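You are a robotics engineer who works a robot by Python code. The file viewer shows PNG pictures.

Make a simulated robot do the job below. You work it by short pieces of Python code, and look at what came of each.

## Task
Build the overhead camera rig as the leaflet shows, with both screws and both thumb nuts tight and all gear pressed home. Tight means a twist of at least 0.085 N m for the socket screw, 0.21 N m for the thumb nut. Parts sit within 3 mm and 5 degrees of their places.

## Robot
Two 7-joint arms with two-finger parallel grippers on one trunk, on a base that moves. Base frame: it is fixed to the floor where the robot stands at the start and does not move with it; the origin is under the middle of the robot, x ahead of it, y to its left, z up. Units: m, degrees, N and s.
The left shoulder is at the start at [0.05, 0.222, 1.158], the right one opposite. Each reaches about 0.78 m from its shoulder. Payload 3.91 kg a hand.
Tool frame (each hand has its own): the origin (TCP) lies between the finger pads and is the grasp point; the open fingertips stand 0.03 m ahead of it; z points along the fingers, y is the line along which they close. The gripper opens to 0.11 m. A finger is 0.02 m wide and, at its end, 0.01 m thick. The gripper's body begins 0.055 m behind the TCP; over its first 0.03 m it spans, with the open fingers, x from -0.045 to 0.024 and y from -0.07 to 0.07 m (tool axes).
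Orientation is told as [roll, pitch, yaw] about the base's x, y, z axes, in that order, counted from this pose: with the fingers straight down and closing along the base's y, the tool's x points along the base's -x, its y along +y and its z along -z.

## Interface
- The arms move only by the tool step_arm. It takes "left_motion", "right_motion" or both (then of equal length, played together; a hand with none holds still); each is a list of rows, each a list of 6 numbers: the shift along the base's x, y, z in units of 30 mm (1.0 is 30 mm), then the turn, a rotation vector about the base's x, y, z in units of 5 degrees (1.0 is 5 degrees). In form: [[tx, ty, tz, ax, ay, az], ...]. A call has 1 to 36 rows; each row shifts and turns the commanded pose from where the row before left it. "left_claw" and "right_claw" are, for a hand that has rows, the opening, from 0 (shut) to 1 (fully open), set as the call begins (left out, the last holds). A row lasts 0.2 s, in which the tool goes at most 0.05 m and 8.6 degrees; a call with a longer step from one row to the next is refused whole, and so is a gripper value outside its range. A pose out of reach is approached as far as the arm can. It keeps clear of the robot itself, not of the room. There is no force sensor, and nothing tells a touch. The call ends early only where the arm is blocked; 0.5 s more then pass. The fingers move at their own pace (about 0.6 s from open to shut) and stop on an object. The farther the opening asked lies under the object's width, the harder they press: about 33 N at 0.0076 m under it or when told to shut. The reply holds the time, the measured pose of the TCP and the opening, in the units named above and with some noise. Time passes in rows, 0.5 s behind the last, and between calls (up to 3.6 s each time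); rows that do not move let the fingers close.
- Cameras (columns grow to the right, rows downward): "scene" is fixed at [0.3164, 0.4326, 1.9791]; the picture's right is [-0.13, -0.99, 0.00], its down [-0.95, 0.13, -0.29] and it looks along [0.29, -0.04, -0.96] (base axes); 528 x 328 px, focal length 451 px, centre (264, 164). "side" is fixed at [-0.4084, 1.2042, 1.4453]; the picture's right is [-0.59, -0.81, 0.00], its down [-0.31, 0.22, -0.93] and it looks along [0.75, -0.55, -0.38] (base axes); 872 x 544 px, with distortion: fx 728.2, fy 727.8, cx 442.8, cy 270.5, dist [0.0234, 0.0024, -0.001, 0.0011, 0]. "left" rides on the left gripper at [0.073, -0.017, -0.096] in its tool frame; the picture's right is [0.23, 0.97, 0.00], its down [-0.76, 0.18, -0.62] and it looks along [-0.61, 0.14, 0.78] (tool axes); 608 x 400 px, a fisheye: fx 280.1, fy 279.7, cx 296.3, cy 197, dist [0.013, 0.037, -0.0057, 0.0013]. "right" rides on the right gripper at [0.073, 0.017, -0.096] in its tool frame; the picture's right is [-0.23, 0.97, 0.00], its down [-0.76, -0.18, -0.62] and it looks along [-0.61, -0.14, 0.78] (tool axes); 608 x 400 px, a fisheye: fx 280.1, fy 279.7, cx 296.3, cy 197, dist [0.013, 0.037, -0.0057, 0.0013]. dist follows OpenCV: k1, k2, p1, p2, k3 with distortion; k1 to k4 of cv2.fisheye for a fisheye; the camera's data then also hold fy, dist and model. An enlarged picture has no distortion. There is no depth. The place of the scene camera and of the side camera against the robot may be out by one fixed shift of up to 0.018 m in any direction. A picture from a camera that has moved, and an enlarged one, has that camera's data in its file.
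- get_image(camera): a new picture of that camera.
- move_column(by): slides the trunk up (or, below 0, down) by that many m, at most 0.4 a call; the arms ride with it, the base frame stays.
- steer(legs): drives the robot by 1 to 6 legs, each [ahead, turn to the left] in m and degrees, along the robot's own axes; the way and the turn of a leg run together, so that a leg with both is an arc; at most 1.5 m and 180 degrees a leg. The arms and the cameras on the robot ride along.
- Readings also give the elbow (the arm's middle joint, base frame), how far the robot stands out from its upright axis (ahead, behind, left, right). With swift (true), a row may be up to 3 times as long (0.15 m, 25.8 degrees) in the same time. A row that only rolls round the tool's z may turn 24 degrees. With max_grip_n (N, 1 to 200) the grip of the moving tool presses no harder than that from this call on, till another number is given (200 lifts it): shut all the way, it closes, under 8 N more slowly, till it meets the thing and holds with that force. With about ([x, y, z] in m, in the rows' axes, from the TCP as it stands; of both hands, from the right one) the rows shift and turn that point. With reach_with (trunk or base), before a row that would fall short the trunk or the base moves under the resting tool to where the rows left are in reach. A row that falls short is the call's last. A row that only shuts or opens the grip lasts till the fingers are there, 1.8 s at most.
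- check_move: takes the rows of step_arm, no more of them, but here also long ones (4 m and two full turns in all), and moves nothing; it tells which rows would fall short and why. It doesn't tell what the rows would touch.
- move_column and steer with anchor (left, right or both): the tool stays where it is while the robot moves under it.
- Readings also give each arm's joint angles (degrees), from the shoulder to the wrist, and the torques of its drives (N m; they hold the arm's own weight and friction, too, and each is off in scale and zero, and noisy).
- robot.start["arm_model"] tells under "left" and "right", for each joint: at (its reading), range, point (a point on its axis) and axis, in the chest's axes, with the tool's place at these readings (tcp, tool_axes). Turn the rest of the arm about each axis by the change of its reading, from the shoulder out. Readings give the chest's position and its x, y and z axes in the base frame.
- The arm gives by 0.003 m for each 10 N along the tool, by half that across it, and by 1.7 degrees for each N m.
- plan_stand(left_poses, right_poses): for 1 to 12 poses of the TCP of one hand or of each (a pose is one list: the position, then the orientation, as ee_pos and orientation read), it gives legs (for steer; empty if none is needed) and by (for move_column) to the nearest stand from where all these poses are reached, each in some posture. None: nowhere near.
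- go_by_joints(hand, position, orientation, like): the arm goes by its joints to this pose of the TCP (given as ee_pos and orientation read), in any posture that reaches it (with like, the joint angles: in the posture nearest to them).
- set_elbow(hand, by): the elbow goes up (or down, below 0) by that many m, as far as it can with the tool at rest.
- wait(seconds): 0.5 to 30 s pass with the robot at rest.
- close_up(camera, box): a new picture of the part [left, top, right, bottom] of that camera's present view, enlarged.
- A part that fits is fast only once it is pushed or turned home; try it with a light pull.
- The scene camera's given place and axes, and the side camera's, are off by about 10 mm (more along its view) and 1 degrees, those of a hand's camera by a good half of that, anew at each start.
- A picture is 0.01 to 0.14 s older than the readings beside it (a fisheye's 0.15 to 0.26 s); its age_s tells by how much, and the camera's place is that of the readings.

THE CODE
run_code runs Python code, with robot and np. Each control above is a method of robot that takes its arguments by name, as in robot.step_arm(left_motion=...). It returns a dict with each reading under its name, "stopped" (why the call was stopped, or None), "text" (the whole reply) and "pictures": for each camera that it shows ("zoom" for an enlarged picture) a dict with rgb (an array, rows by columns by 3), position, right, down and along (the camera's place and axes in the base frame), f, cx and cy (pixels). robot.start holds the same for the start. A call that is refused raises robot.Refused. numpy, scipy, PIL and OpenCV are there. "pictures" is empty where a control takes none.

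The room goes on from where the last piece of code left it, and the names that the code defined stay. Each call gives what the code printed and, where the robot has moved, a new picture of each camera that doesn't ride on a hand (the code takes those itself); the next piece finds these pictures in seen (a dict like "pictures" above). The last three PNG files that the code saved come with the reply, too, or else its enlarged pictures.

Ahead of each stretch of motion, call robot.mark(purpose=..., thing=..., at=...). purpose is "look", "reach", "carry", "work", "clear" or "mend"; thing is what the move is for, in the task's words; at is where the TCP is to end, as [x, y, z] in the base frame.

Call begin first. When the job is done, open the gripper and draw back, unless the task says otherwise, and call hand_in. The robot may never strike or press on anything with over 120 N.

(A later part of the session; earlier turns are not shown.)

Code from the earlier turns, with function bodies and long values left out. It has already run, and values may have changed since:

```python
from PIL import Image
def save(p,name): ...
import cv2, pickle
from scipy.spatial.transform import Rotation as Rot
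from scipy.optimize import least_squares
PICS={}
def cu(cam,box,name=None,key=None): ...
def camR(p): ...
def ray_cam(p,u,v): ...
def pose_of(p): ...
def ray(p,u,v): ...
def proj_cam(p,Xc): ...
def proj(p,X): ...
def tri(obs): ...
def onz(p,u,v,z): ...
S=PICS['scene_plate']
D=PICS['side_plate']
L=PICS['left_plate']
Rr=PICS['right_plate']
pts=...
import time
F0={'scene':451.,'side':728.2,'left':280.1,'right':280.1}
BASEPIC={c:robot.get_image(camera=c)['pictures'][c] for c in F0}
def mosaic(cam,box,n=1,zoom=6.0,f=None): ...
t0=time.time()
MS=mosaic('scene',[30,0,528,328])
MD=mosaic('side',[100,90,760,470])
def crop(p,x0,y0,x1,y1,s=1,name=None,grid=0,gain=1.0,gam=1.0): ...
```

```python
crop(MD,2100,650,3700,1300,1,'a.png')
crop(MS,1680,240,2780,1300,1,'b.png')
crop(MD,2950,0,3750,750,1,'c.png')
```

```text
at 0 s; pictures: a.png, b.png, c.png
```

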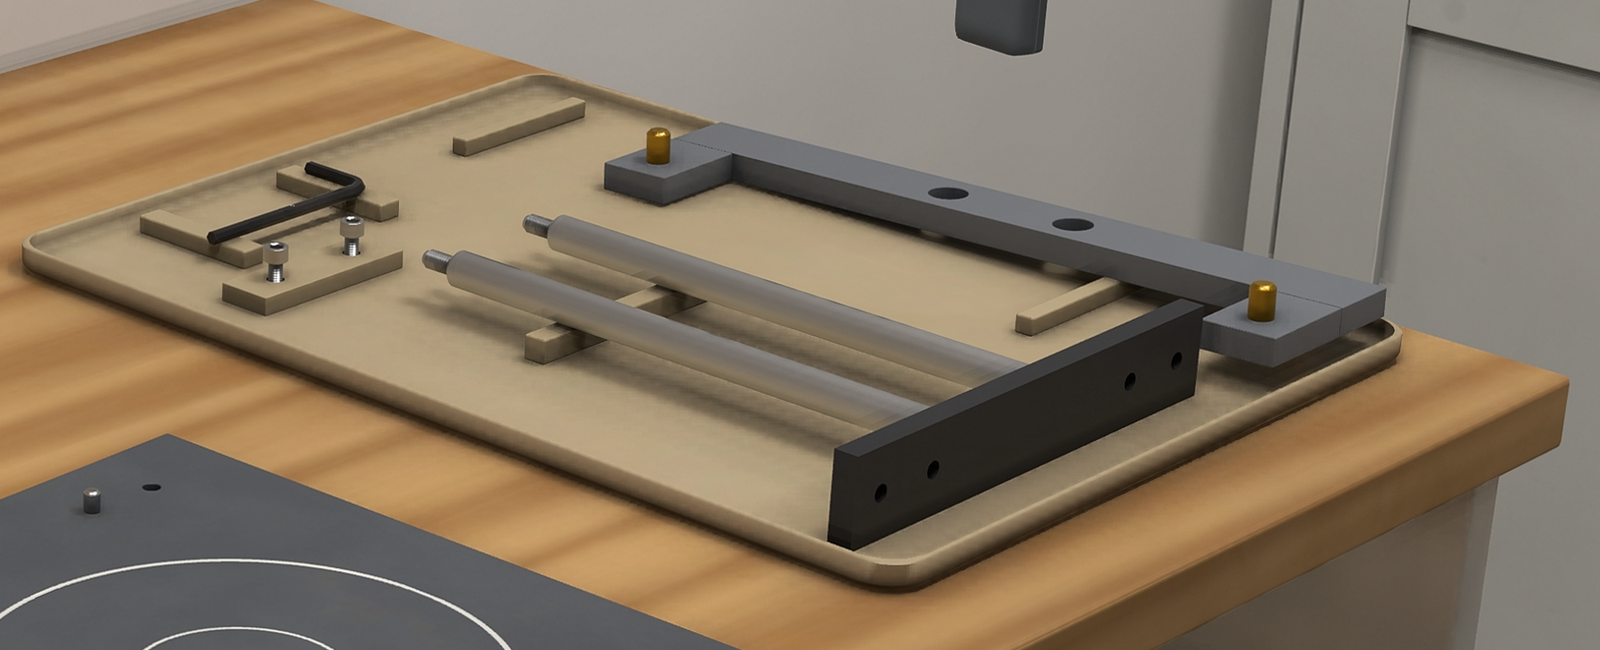

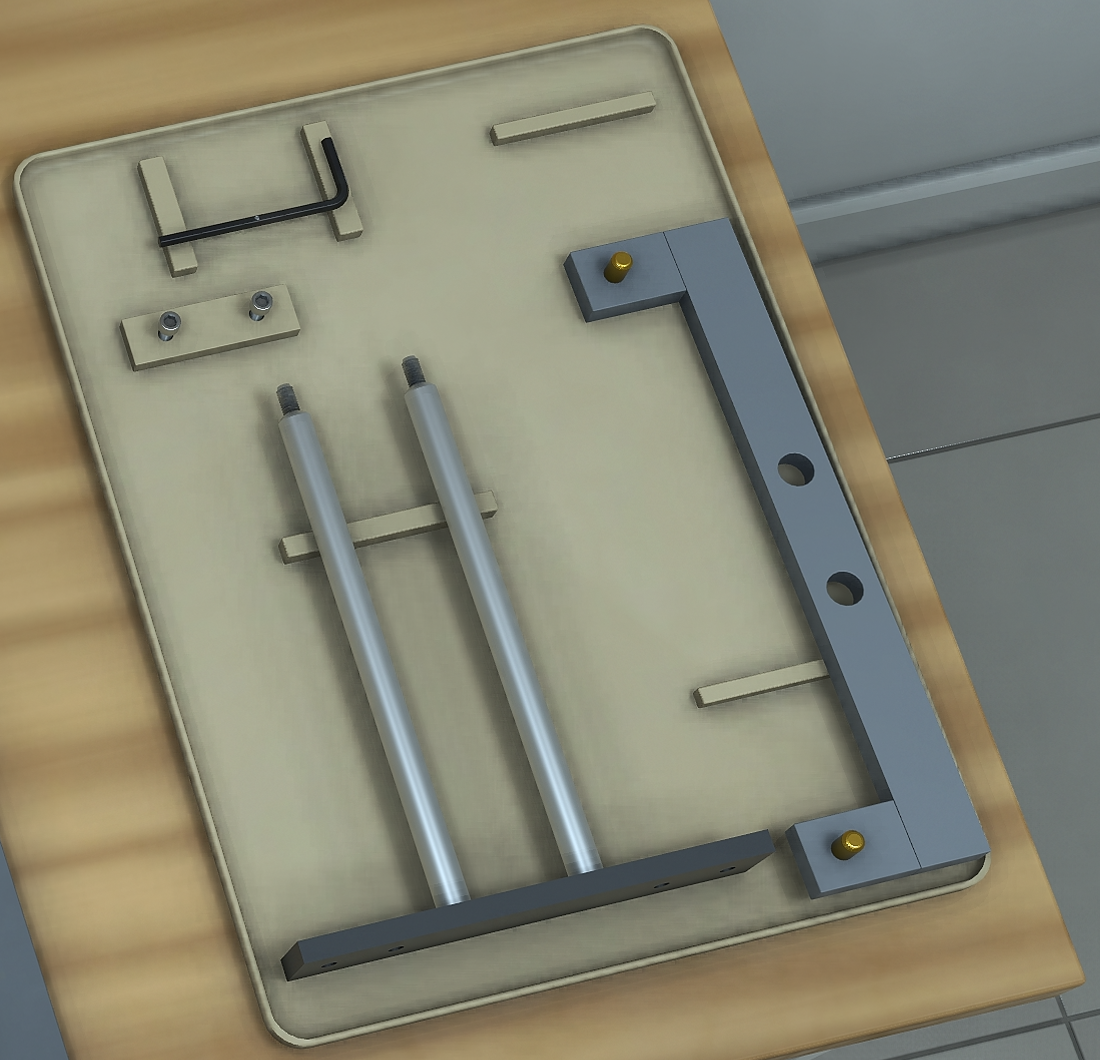

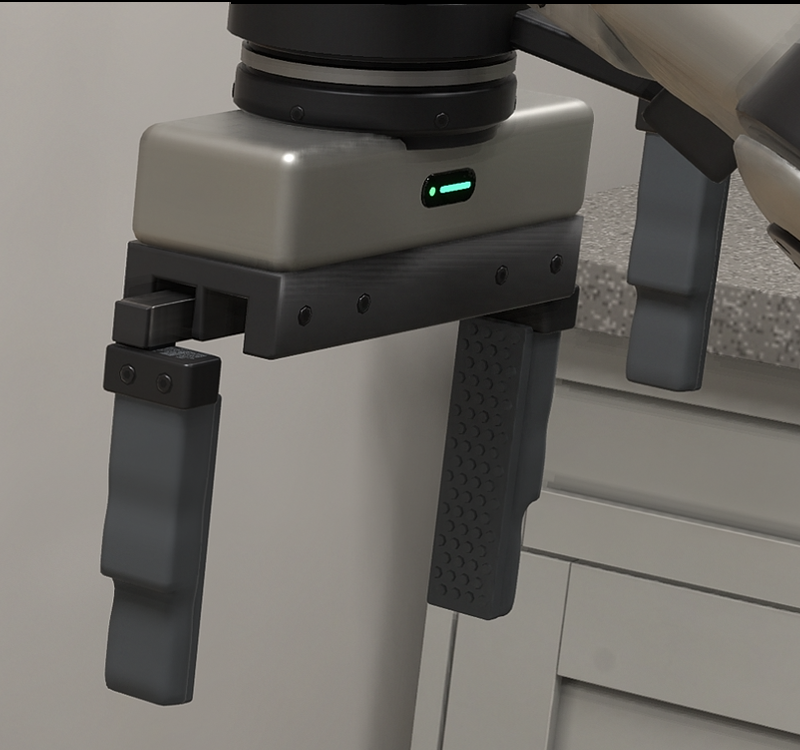

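```python
def rect(p,q,w=2100,h=1500):
    H=cv2.getPerspectiveTransform(np.float32(q),np.float32([[0,0],[w,0],[w,h],[0,h]]))
    return cv2.warpPerspective(p['rgb'],H,(w,h),flags=cv2.INTER_CUBIC)
a=rect(MD,[[294,489],[1407,294],[1668,1050],[609,1386]])
b=rect(MS,[[40,62],[1113,-140],[1230,500],[338,684]])
Image.fromarray(a[150:1080]).save('a.png'); Image.fromarray(b[560:]).save('b.png')
Image.fromarray(a[1020:1480,1350:2100]).resize((1500,920),Image.BICUBIC).save('c.png')
```

```text
at 0 s; pictures: c.png
```

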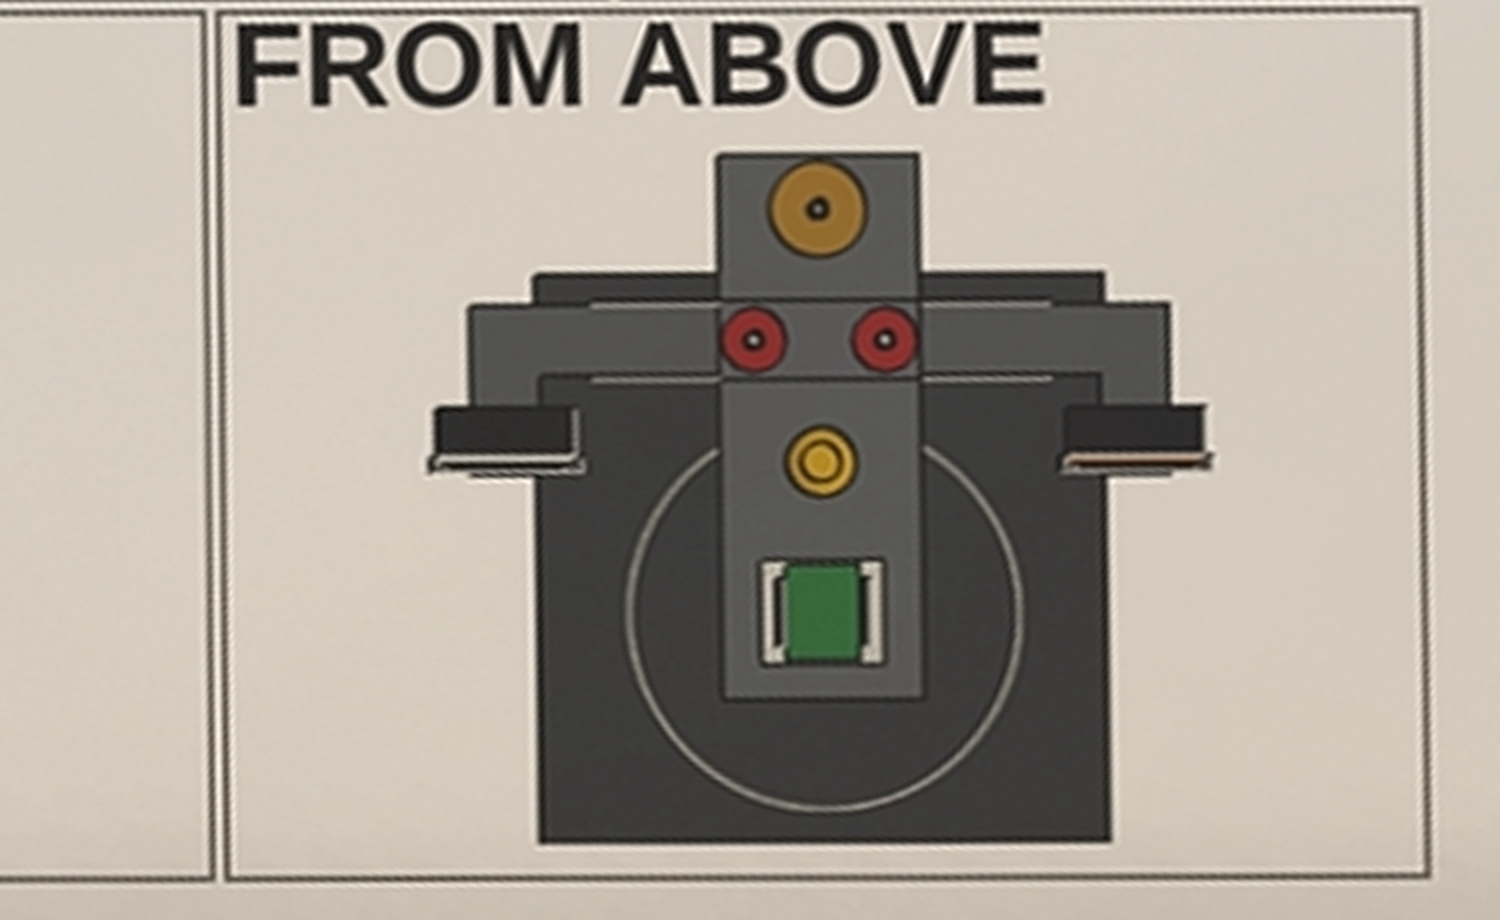

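View /workdir/runs/start0/a.png

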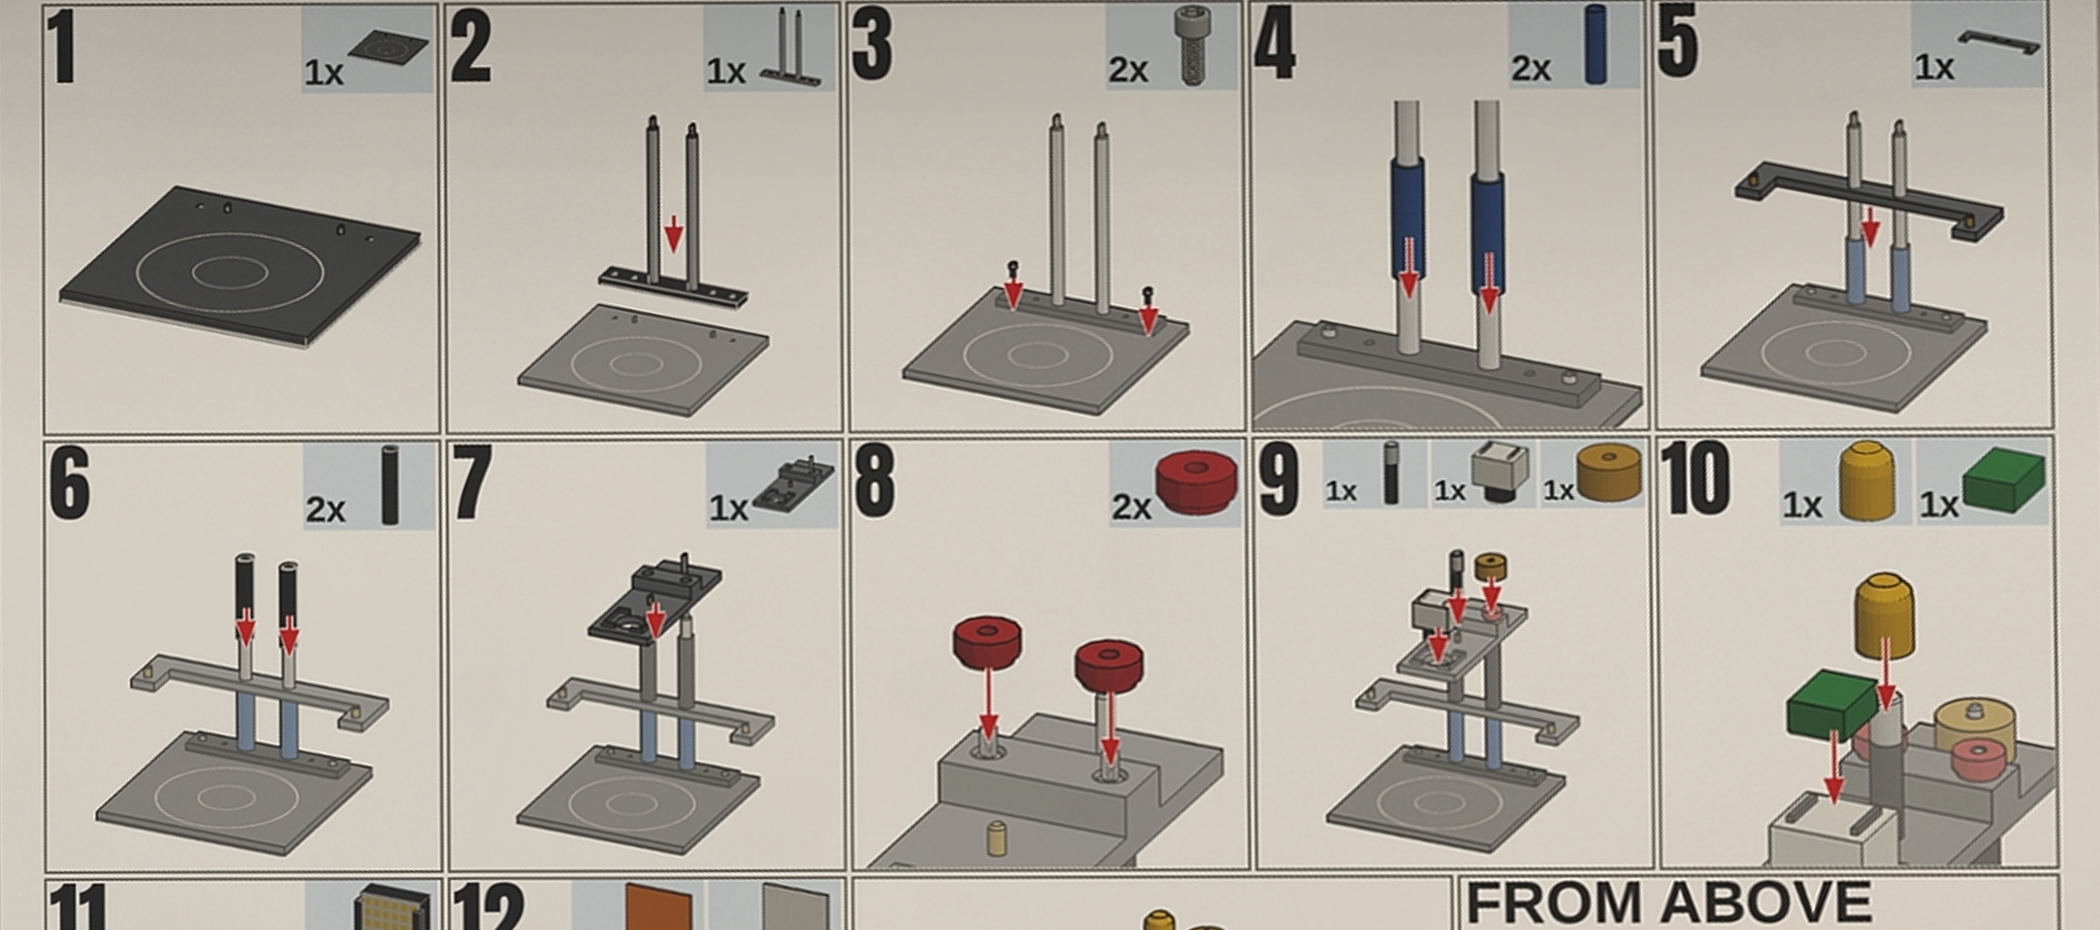

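View /workdir/runs/start0/b.png

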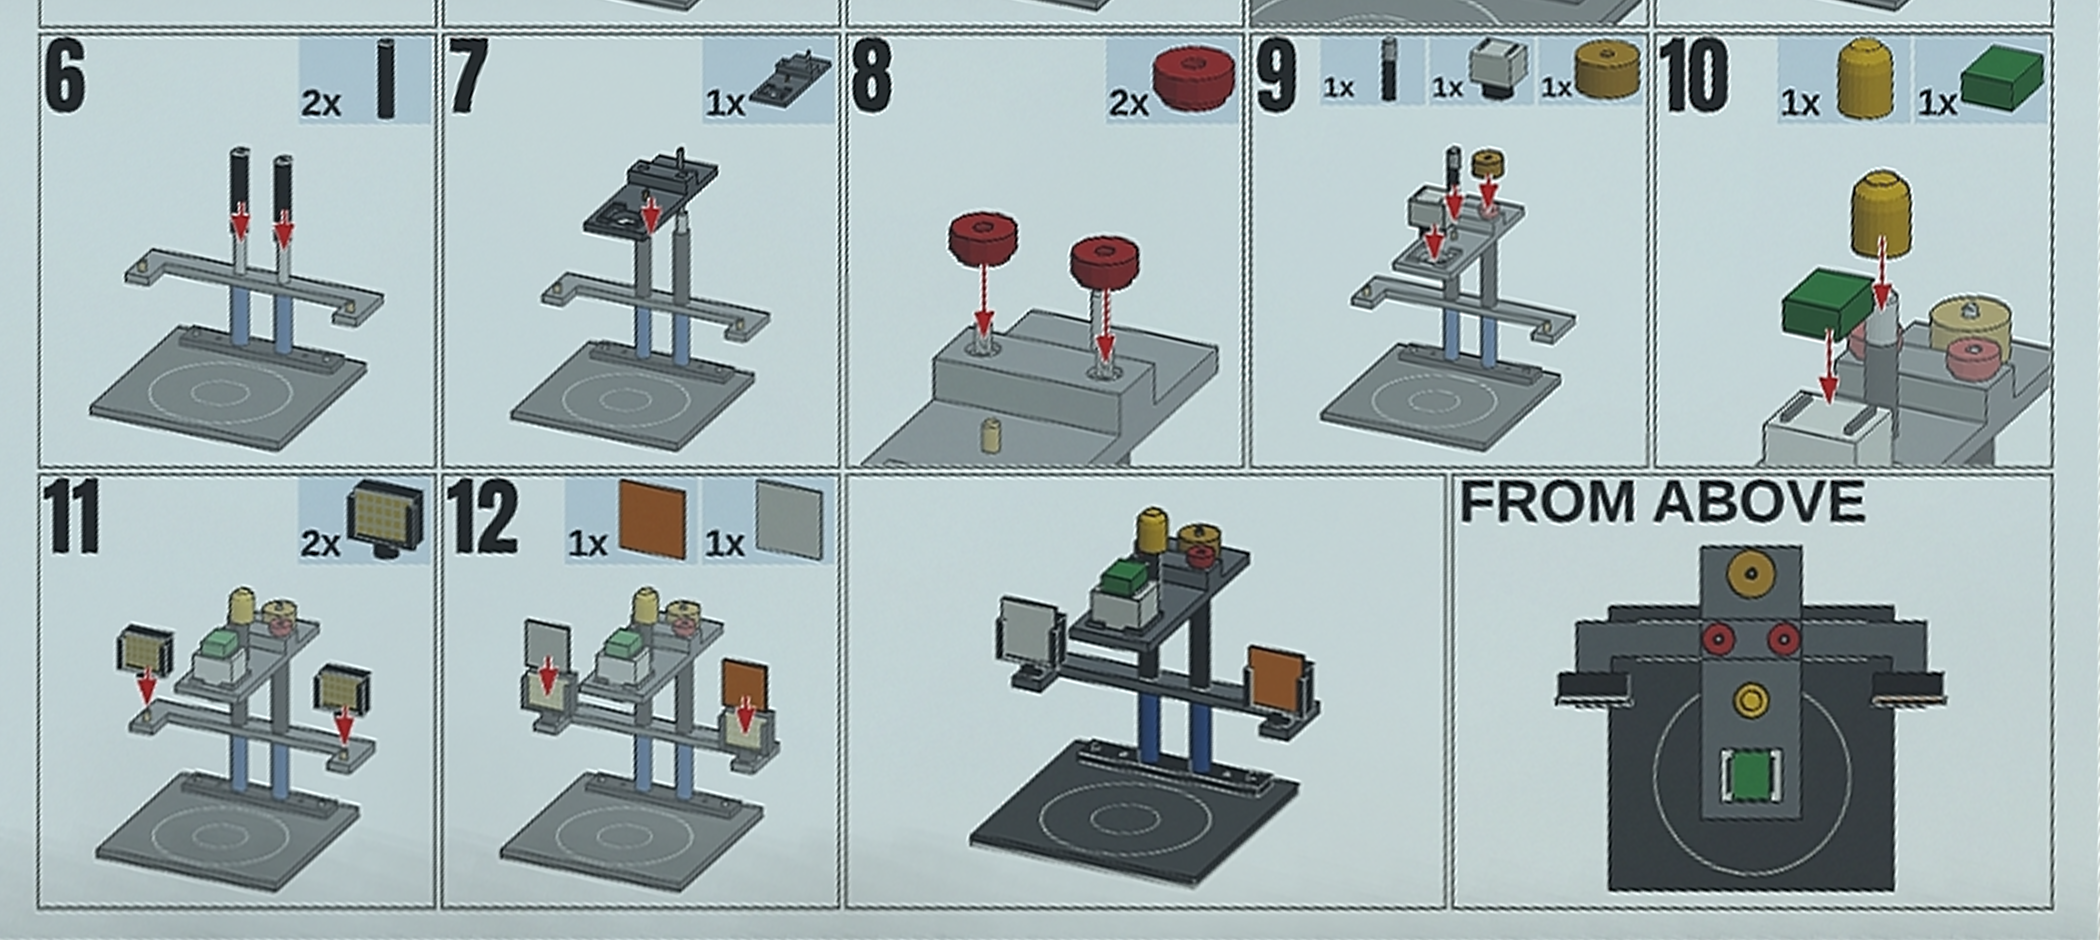

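```python
t0=time.time()
ML=mosaic('left',[30,115,520,275],zoom=3.0); print(ML['rgb'].shape,time.time()-t0)
MR=mosaic('right',[120,45,600,285],zoom=3.0); print(MR['rgb'].shape,time.time()-t0)
print(ML['cx'],ML['cy'],MR['cx'],MR['cy'])
save(ML,'a.png'); save(MR,'b.png')
```

```text
(836, 2002, 3) 19.9999897480011
(2353, 2474, 3) 56.10478448867798
1140.0 428.0 672.0 1802.0
at 0 s; pictures: none, as the robot has not moved
```

```python
crop(ML,0,0,1000,700,1.2,'a.png'); crop(ML,1000,100,2000,800,1.2,'b.png'); crop(MR,0,1200,1400,2200,1,'c.png')
```

```text
at 0 s; pictures: a.png, b.png, c.png
```

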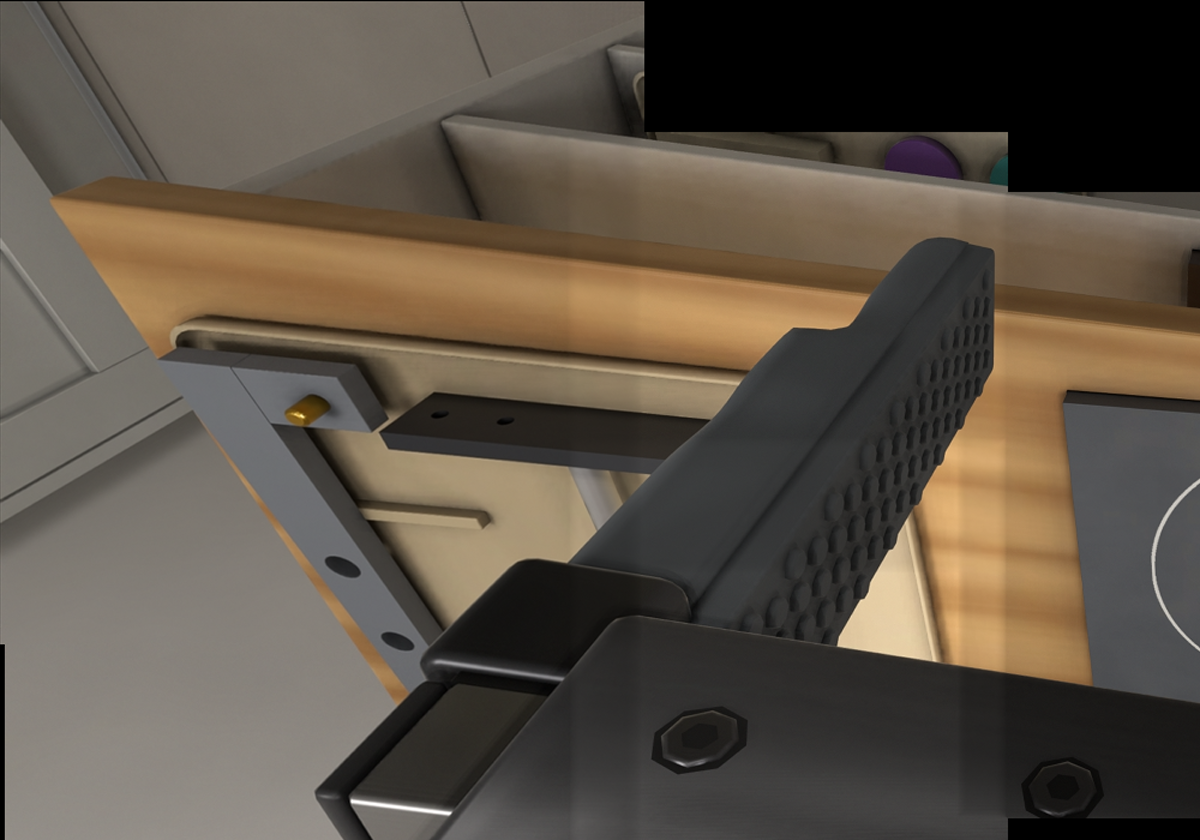

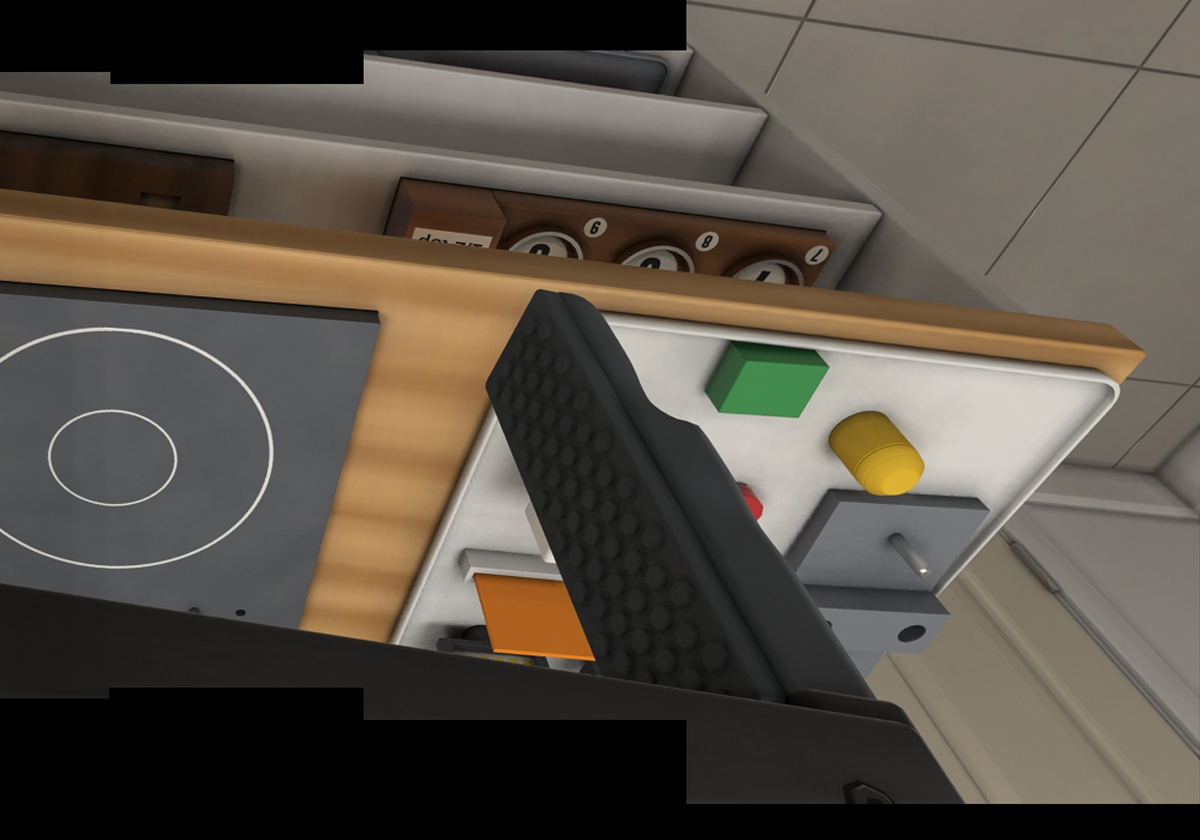

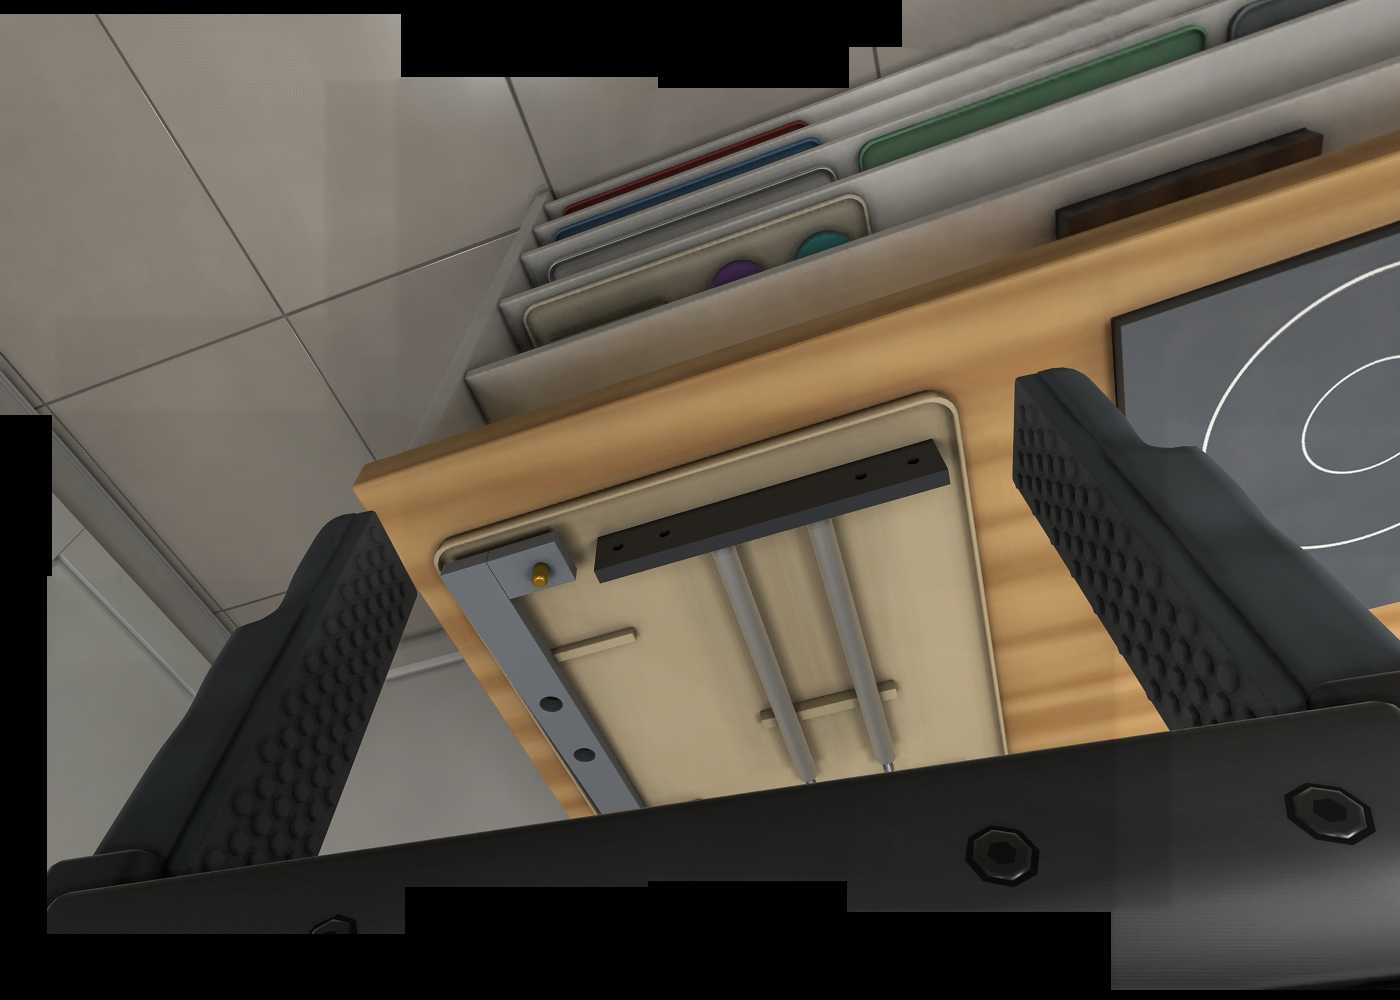

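```python
for i in range(3):
    r=robot.get_image(camera='left'); p=r['pictures']['left']; print(p['position'],p['along'],p['right'],p['age_s'])
for i in range(4):
    r=robot.wait(seconds=0.5); print(r['t'],r['left_ee_pos'],r['left_orientation'],r['right_ee_pos'],r['right_orientation'],r['left_joint torques'],r['right_joint torques'],r['robot x, y, heading'])
    p=robot.get_image(camera='left')['pictures']['left']; print('   ',p['position'],p['along'],p['right'],p['age_s'])
    p=robot.get_image(camera='right')['pictures']['right']; print('   ',p['position'],p['along'],p['right'],p['age_s'])
print(r['text'])
```

```text
[0.1863 0.3265 1.2474] [ 0.6067  0.1426 -0.782 ] [-0.2289  0.9735 -0.0002] 0.212
[0.1863 0.3265 1.2474] [ 0.6067  0.1426 -0.782 ] [-0.2289  0.9735 -0.0002] 0.212
[0.1863 0.3265 1.2474] [ 0.6067  0.1426 -0.782 ] [-0.2289  0.9735 -0.0002] 0.212
0.5 [0.2576, 0.3425, 1.1542] [-0.1, -0.1, 0.1] [0.3396, 0.0322, 1.1669] [0.0, -0.1, 0.0] [2.86, 6.68, 3.7, -3.58, 0.06, 0.01, -0.05] [11.04, 1.73, 4.87, -2.0, 0.07, -0.07, 0.01] [-0.0013, 0.0005, -0.1]
    [0.1863 0.3265 1.2474] [ 0.6065  0.1425 -0.7822] [-0.2288  0.9735 -0.0001] 0.224
    [0.2667 0.0487 1.2623] [ 0.6077 -0.1421 -0.7814] [ 0.2276  0.9738 -0.0001] 0.21
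1.0 [0.2576, 0.3425, 1.1543] [-0.1, -0.1, 0.1] [0.3396, 0.0322, 1.1669] [0.0, -0.1, 0.0] [2.9, 6.81, 3.67, -3.86, 0.06, -0.03, -0.06] [11.1, 1.79, 5.1, -1.85, 0.03, -0.05, -0.01] [-0.0013, 0.0005, -0.1]
    [0.1863 0.3265 1.2474] [ 0.6067  0.1425 -0.782 ] [-0.2289  0.9735 -0.0002] 0.236
    [0.2667 0.0488 1.2623] [ 0.6077 -0.1422 -0.7814] [ 0.2277  0.9738 -0.0001] 0.189
1.5 [0.2576, 0.3425, 1.1543] [-0.1, -0.1, 0.1] [0.3396, 0.0322, 1.1669] [0.0, -0.1, 0.0] [2.87, 6.94, 3.69, -3.74, 0.07, 0.0, -0.05] [11.15, 1.68, 4.84, -1.87, 0.07, -0.07, -0.03] [-0.0013, 0.0005, -0.1]
    [0.1863 0.3265 1.2474] [ 0.6067  0.1426 -0.782 ] [-0.2289  0.9735 -0.0002] 0.215
    [0.2667 0.0488 1.2623] [ 0.6077 -0.1422 -0.7814] [ 0.2277  0.9737 -0.0001] 0.201
2.0 [0.2576, 0.3425, 1.1543] [-0.1, -0.1, 0.1] [0.3396, 0.0322, 1.1669] [0.0, -0.1, 0.0] [2.8, 6.74, 3.66, -3.62, 0.08, 0.0, -0.07] [11.18, 1.71, 5.11, -2.03, 0.06, -0.06, -0.01] [-0.0013, 0.0005, -0.1]
    [0.1863 0.3265 1.2474] [ 0.6067  0.1426 -0.782 ] [-0.2289  0.9735 -0.0001] 0.227
    [0.2667 0.0488 1.2623] [ 0.6077 -0.1421 -0.7814] [ 0.2277  0.9738 -0.0001] 0.213
t: 2.0
left_ee_pos: [0.2576, 0.3425, 1.1543]
left_orientation: [-0.1, -0.1, 0.1]
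left_opening: 0.1099
left_joint angles: [24.5, 120.1, 2.4, 125.7, 129.3, -95.5, 31.7]
left_joint torques: [2.8, 6.74, 3.66, -3.62, 0.08, 0.0, -0.07]
left_elbow: [0.0084, 0.478, 1.3053]
right_ee_pos: [0.3396, 0.0322, 1.1669]
right_orientation: [0.0, -0.1, 0.0]
right_opening: 0.1096
right_joint angles: [110.4, 7.6, -74.0, 92.6, -68.0, 106.7, -88.9]
right_joint torques: [11.18, 1.71, 5.11, -2.03, 0.06, -0.06, -0.01]
right_elbow: [0.327, -0.2435, 1.2671]
trunk travel left (down, up): [-0.4, 0.082]
robot x, y, heading: [-0.0013, 0.0005, -0.1]
stands out: [0.397, 0.293, 0.554, 0.3]
chest position: [0.0005, 0.0002, 1.1573]
chest axes: [[1.0, 0.0, 0.0], [0.0, 1.0, 0.0], [0.0, 0.0, 1.0]]
at 2 s; pictures: scene, side
```

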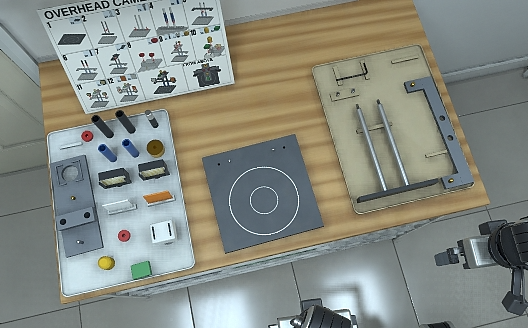

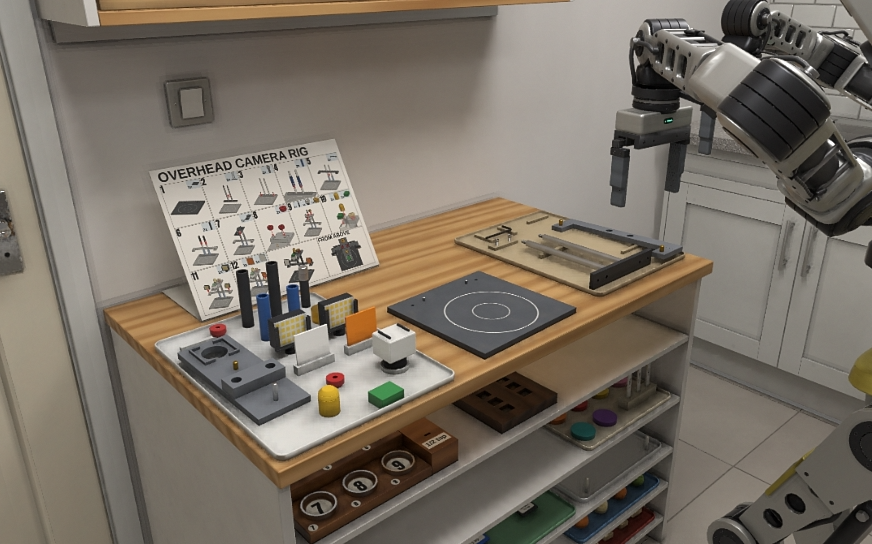

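```python
CORR={c:np.zeros(6) for c in F0}   # camera-frame correction: shift, rotvec
def pose_of(p,corr=None):
    o,R=np.array(p['position'],float),camR(p)
    c=(corr or CORR)[p['cam']]
    o,R=o+R@c[:3],R@Rot.from_rotvec(c[3:]).as_matrix()
    if 'adj' in p: # extra base-frame adjustment (shift, rotvec) about the camera
        o,R=o+p['adj'][:3],Rot.from_rotvec(p['adj'][3:]).as_matrix()@R
    return o,R
R0=np.diag([-1.,1.,-1.])
def toolR(rpy): return Rot.from_euler('xyz',rpy,degrees=True).as_matrix()@R0
def rpy_of(R): return Rot.from_matrix(R@R0.T).as_euler('xyz',degrees=True)
ST=r
def tool_pose(st,h): return np.array(st[h+'_ee_pos'],float),toolR(st[h+'_orientation'])
la=lambda u,v:(u/1.2,v/1.2); lb=lambda u,v:(1000+u/1.2,100+v/1.2); rc=lambda u,v:(u,1200+v)
S=PICS['scene_plate'];D=PICS['side_plate'];L=PICS['left_plate'];Rr=PICS['right_plate']
OB={k:list(v) for k,v in pts.items()}
OB.update({
'k1':[(MD,(848,1087)),(MS,(394,714)),(Rr,(562,511))],'k2':[(MD,(1024,1037)),(MS,(539,683)),(Rr,(496,521))],
'b1':[(MD,(970,1235)),(MS,(435,889)),(Rr,(576,451))],'b2':[(MD,(1149,1179)),(MS,(579,859)),(Rr,(505,465))],
'n1':[(MD,(703,1424)),(MS,(341,814))],'n2':[(MD,(1405,1722)),(MS,(563,1415))],
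'hhL':[(MD,(814,1738)),(MS,(199,1331)),(ML,lb(911,633))],'hhR':[(MD,(1017,1654)),(MS,(343,1292))],
'hFL':[(MD,(463,1577)),(MS,(119,983))],'hFR':[(MD,(758,1467)),(MS,(329,928))],'hNR':[(MD,(1260,1832)),(MS,(435,1486)),(ML,lb(838,502))],
'barF':[(MD,(3048,843)),(MS,(2476,709)),(ML,la(397,641.5)),(MR,rc(584,755))],'barN':[(MD,(3173,874.5)),(MS,(2525,828)),(ML,la(342.5,566.5)),(MR,rc(551,704))],
'tab1':[(MD,(2705,813)),(MS,(2248,493))],'tab2':[(MD,(2762,828)),(MS,(2272,550))],
'barO':[(MD,(3486,940)),(MS,(2669,1093)),(ML,la(158,358)),(MR,rc(441,575))],'tab3':[(MD,(3374,989)),(MS,(2501,1133)),(ML,la(336,376)),(MR,rc(556,540))],
's1':[(MD,(2376,896)),(MS,(1850,562))],'s2':[(MD,(2451,870)),(MS,(1942,540))],
'cR':[(MD,(3669,1030)),(MS,(2764,1222)),(ML,la(52,199)),(MR,rc(353,488))],
'cL':[(MS,(186,1822)),(ML,lb(1146,355))],
'f1':[(MD,(2981,1143)),(MS,(2009,1204)),(MR,rc(913,461))],'f2':[(MD,(3033,1119)),(MS,(2076,1188)),(MR,rc(861,476))],
'f3':[(MD,(3230,1031)),(MS,(2341,1125)),(MR,rc(664,534)),(ML,la(505,421))],'f4':[(MD,(3277,1010)),(MS,(2407,1110)),(MR,rc(618,547)),(ML,la(439,414))],
'g1':[(MD,(1603,1810)),(MS,(605,1595)),(ML,lb(829,368))],'g2':[(MD,(1732,1746)),(MS,(711,1566)),(ML,lb(721,412))],'g4':[(MD,(1689,1861)),(MS,(620,1677))],'g3':[(MD,(1819,1796)),(MS,(728,1647))],
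})
OB['g1'][2]=(ML,lb(799,418)); OB['g4'].append((ML,lb(829,368))); OB['g3'].append((ML,lb(746,361)))
FING=[('left',ML,la(993,250),(1,-1)),('left',ML,la(993,368),(-1,-1)),('left',ML,lb(540,290),(1,1)),('left',ML,lb(486,385),(-1,1)),
('right',MR,rc(374,511),(1,-1)),('right',MR,rc(417,594),(-1,-1)),('right',MR,rc(1016,379),(1,1)),('right',MR,rc(1013,480),(-1,1))]
names=list(OB); cams=list(F0)
def unpack(x):
    corr={c:x[6*i:6*i+6] for i,c in enumerate(cams)}
    return corr,x[24:27],x[27:].reshape(-1,3)
def projc(p,X,corr):
    o,R=pose_of(p,corr); return proj_cam(p,(np.atleast_2d(X)-o)@R)[0]
def res(x):
    corr,fg,X=unpack(x); out=[]
    for n,Xi in zip(names,X):
        for p,uv in OB[n]: out+=list((projc(p,Xi,corr)-uv)/1.2)
    for h,p,uv,(sx,sy) in FING:
        t,R=tool_pose(ST,h); out+=list((projc(p,t+R@np.array([sx*fg[0],sy*fg[1],fg[2]]),corr)-uv)/2.5)
    out+=[(fg[0]-0.01)/0.001,(fg[1]-0.055)/0.0007,(fg[2]-0.03)/0.0005]
    for c in cams:
        s=(0.015,0.017) if c in('scene','side') else (0.005,0.01)
        out+=list(corr[c][:3]/s[0])+list(corr[c][3:]/s[1])
    z=dict(zip(names,X[:,2]))
    for a,b in [('FL','FR'),('FL','NR'),('FL','NL'),('FL','hL'),('FL','hR'),('cR','cL'),('k1','k2'),('b1','b2'),('n1','n2'),('s1','s2')]: out.append((z[a]-z[b])/0.0002)
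    return np.array(out)
x0=np.concatenate([np.zeros(24),[0.01,0.055,0.03]]+[tri(OB[n])[0] for n in names])
sol=least_squares(res,x0,loss='soft_l1',x_scale=0.001)
corr,fg,X=unpack(sol.x); print(fg, sol.cost)
for c in cams: print(c,corr[c][:3]*1000,np.degrees(corr[c][3:]))
for n,Xi in zip(names,X): print(n,Xi,[np.round(projc(p,Xi,corr)-uv,1) for p,uv in OB[n]])
for h,p,uv,(sx,sy) in FING:
    t,R=tool_pose(ST,h); print(h,projc(p,t+R@np.array([sx*fg[0],sy*fg[1],fg[2]]),corr)-uv)
cov=np.linalg.inv(sol.jac.T@sol.jac); print(np.sqrt(np.diag(cov))[:30]*1000)
```

```text
[0.0094 0.0547 0.03  ] 17.255672333736257
scene [14.1836  7.6493  5.0614] [-0.0044  0.0866 -0.3928]
side [5.8821 0.2078 6.5172] [-0.5453 -0.3603  0.1131]
left [-1.9125 -0.3505 -7.204 ] [ 0.315   0.2452 -0.1966]
right [-3.0935 -1.3069 -1.1118] [ 0.0332  0.2211 -0.11  ]
FL [0.6959 0.5334 0.8282] [array([0. , 0.8]), array([-0.4,  0.3]), array([-1.5,  0.2])]
FR [0.7319 0.2766 0.8282] [array([-0.8, -0.1]), array([ 0.3, -0.3])]
NR [0.4747 0.2399 0.8282] [array([ 0.3, -0.3]), array([0.1, 1.6]), array([-0.3,  0.3]), array([0.4, 0.2])]
NL [0.4389 0.4966 0.8281] [array([ 0.1, -0.4]), array([ 0.4, -0.8]), array([0.8, 0.6]), array([-0. , -0.7])]
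hL [0.6717 0.4902 0.8282] [array([ 0.2, -0.2]), array([-0.1, -0.1]), array([-0.3, -0.1]), array([ 0.5, -0.3])]
hR [0.6971 0.3117 0.8282] [array([-0.2, -0.4]), array([0.2, 0.3])]
k1 [0.7954 0.777  0.9307] [array([-0.2,  0.2]), array([ 0.4, -0.2]), array([ 0. , -0.7])]
k2 [0.8017 0.7172 0.9307] [array([ 0.1, -0.4]), array([-0.3,  0.4]), array([-0.2,  0.9])]
b1 [0.7258 0.7702 0.9054] [array([-0.2,  0.1]), array([0.2, 0.3]), array([-0.3,  0.4])]
b2 [0.7319 0.7102 0.9054] [array([-0.1, -0.1]), array([ 0.5, -0.2]), array([ 1. , -0.2])]
n1 [0.7944 0.8345 0.8345] [array([-0.2, -0.4]), array([0.2, 0.4])]
n2 [0.5128 0.7453 0.8345] [array([-0. ,  0.3]), array([ 0.1, -0.2])]
hhL [0.5624 0.8873 0.8564] [array([-0. ,  0.2]), array([0.3, 0.1]), array([0.1, 0.9])]
hhR [0.5714 0.828  0.8565] [array([-0.2, -0.1]), array([0.3, 0.2])]
hFL [0.7235 0.9278 0.8443] [array([0.2, 0.1]), array([-0.3, -0.2])]
hFR [0.7377 0.8372 0.8445] [array([0.7, 0.3]), array([-1. , -0.5])]
hNR [0.4903 0.7995 0.8323] [array([-0.3, -0.1]), array([ 1.1, -0.4]), array([ 1.9, -0.9])]
barF [ 0.7244 -0.1268  0.8371] [array([ 0.1, -0.1]), array([ 0.2, -0.2]), array([ 0.1, -0.2]), array([ 0.4, -0.2])]
barN [ 0.6646 -0.1335  0.8393] [array([-0. ,  0.1]), array([0., 0.]), array([-0.1,  0.1]), array([0., 0.])]
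tab1 [ 0.8457 -0.0497  0.8322] [array([-0.7, -0.1]), array([0.6, 0.5])]
tab2 [ 0.8154 -0.0538  0.8332] [array([0.1, 0. ]), array([-0.1, -0.1])]
barO [ 0.5366 -0.1629  0.8438] [array([ 0.3, -0. ]), array([-0.5, -0.3]), array([-0.1, -0. ]), array([-0.2, -0.1])]
tab3 [ 0.5279 -0.086   0.8445] [array([1.1, 0. ]), array([-0.7,  0.3]), array([0.8, 0.6]), array([-1.3,  1.2])]
s1 [0.8297 0.1439 0.8422] [array([0.4, 0.4]), array([-0.3, -0.4])]
s2 [0.8354 0.1    0.8422] [array([ 0.5, -0.2]), array([-0.5, -0.2])]
cR [ 0.4804 -0.2037  0.8152] [array([-1.2, -0.1]), array([-0.3, -0.2]), array([-0.7, -0.8]), array([-0.3, -0.6])]
cL [0.3692 0.9092 0.8152] [array([-0.1,  0.2]), array([-0.4,  0.1])]
f1 [0.5247 0.1278 0.8388] [array([-0.5, -0.1]), array([0.4, 0.5]), array([-0.1,  0. ])]
f2 [0.5279 0.098  0.839 ] [array([-0.3,  0. ]), array([0.2, 0.5]), array([-0.1,  0.4])]
f3 [ 0.5412 -0.0214  0.839 ] [array([-0.1, -0. ]), array([ 0.7, -0.1]), array([ 0.5, -0.2]), array([ 0.3, -0.1])]
f4 [ 0.5441 -0.051   0.8393] [array([0., 0.]), array([0.6, 0. ]), array([ 0.3, -0. ]), array([0.3, 0. ])]
g1 [0.4357 0.7294 0.8404] [array([-0.1, -0.2]), array([-0.3,  0.3]), array([-0.7, -0.2])]
g2 [0.4421 0.6865 0.8406] [array([0.5, 0.1]), array([-1.9,  0.1]), array([-1.3,  0.3])]
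g4 [0.4024 0.7243 0.8406] [array([-0.4, -0.2]), array([0.5, 0. ]), array([ 0.2, -0.7])]
g3 [0.4091 0.6809 0.84  ] [array([0.4, 0. ]), array([-0.8, -0.4]), array([-0.2, -0.2])]
left [-0.2004 -0.1384]
left [-1.164  0.549]
left [ 0.0104 -0.6598]
left [1.0503 0.2902]
right [0.1685 0.3019]
right [ 0.6667 -0.63  ]
right [-0.4261 -0.0782]
right [-0.0692  0.0785]
[3.0253 5.5426 3.4306 5.0234 2.5203 2.4221 4.0259 3.1686 5.4496 1.7332 2.6137 1.6611 0.3829 0.6506 2.0515 3.0229 1.9489 1.9685 0.3793 0.6828 2.0194 3.4053
 2.0364 2.0732 0.2151 0.7261 0.4971 3.3636 2.1484 3.2007]
at 2 s; pictures: none, as the robot has not moved
```

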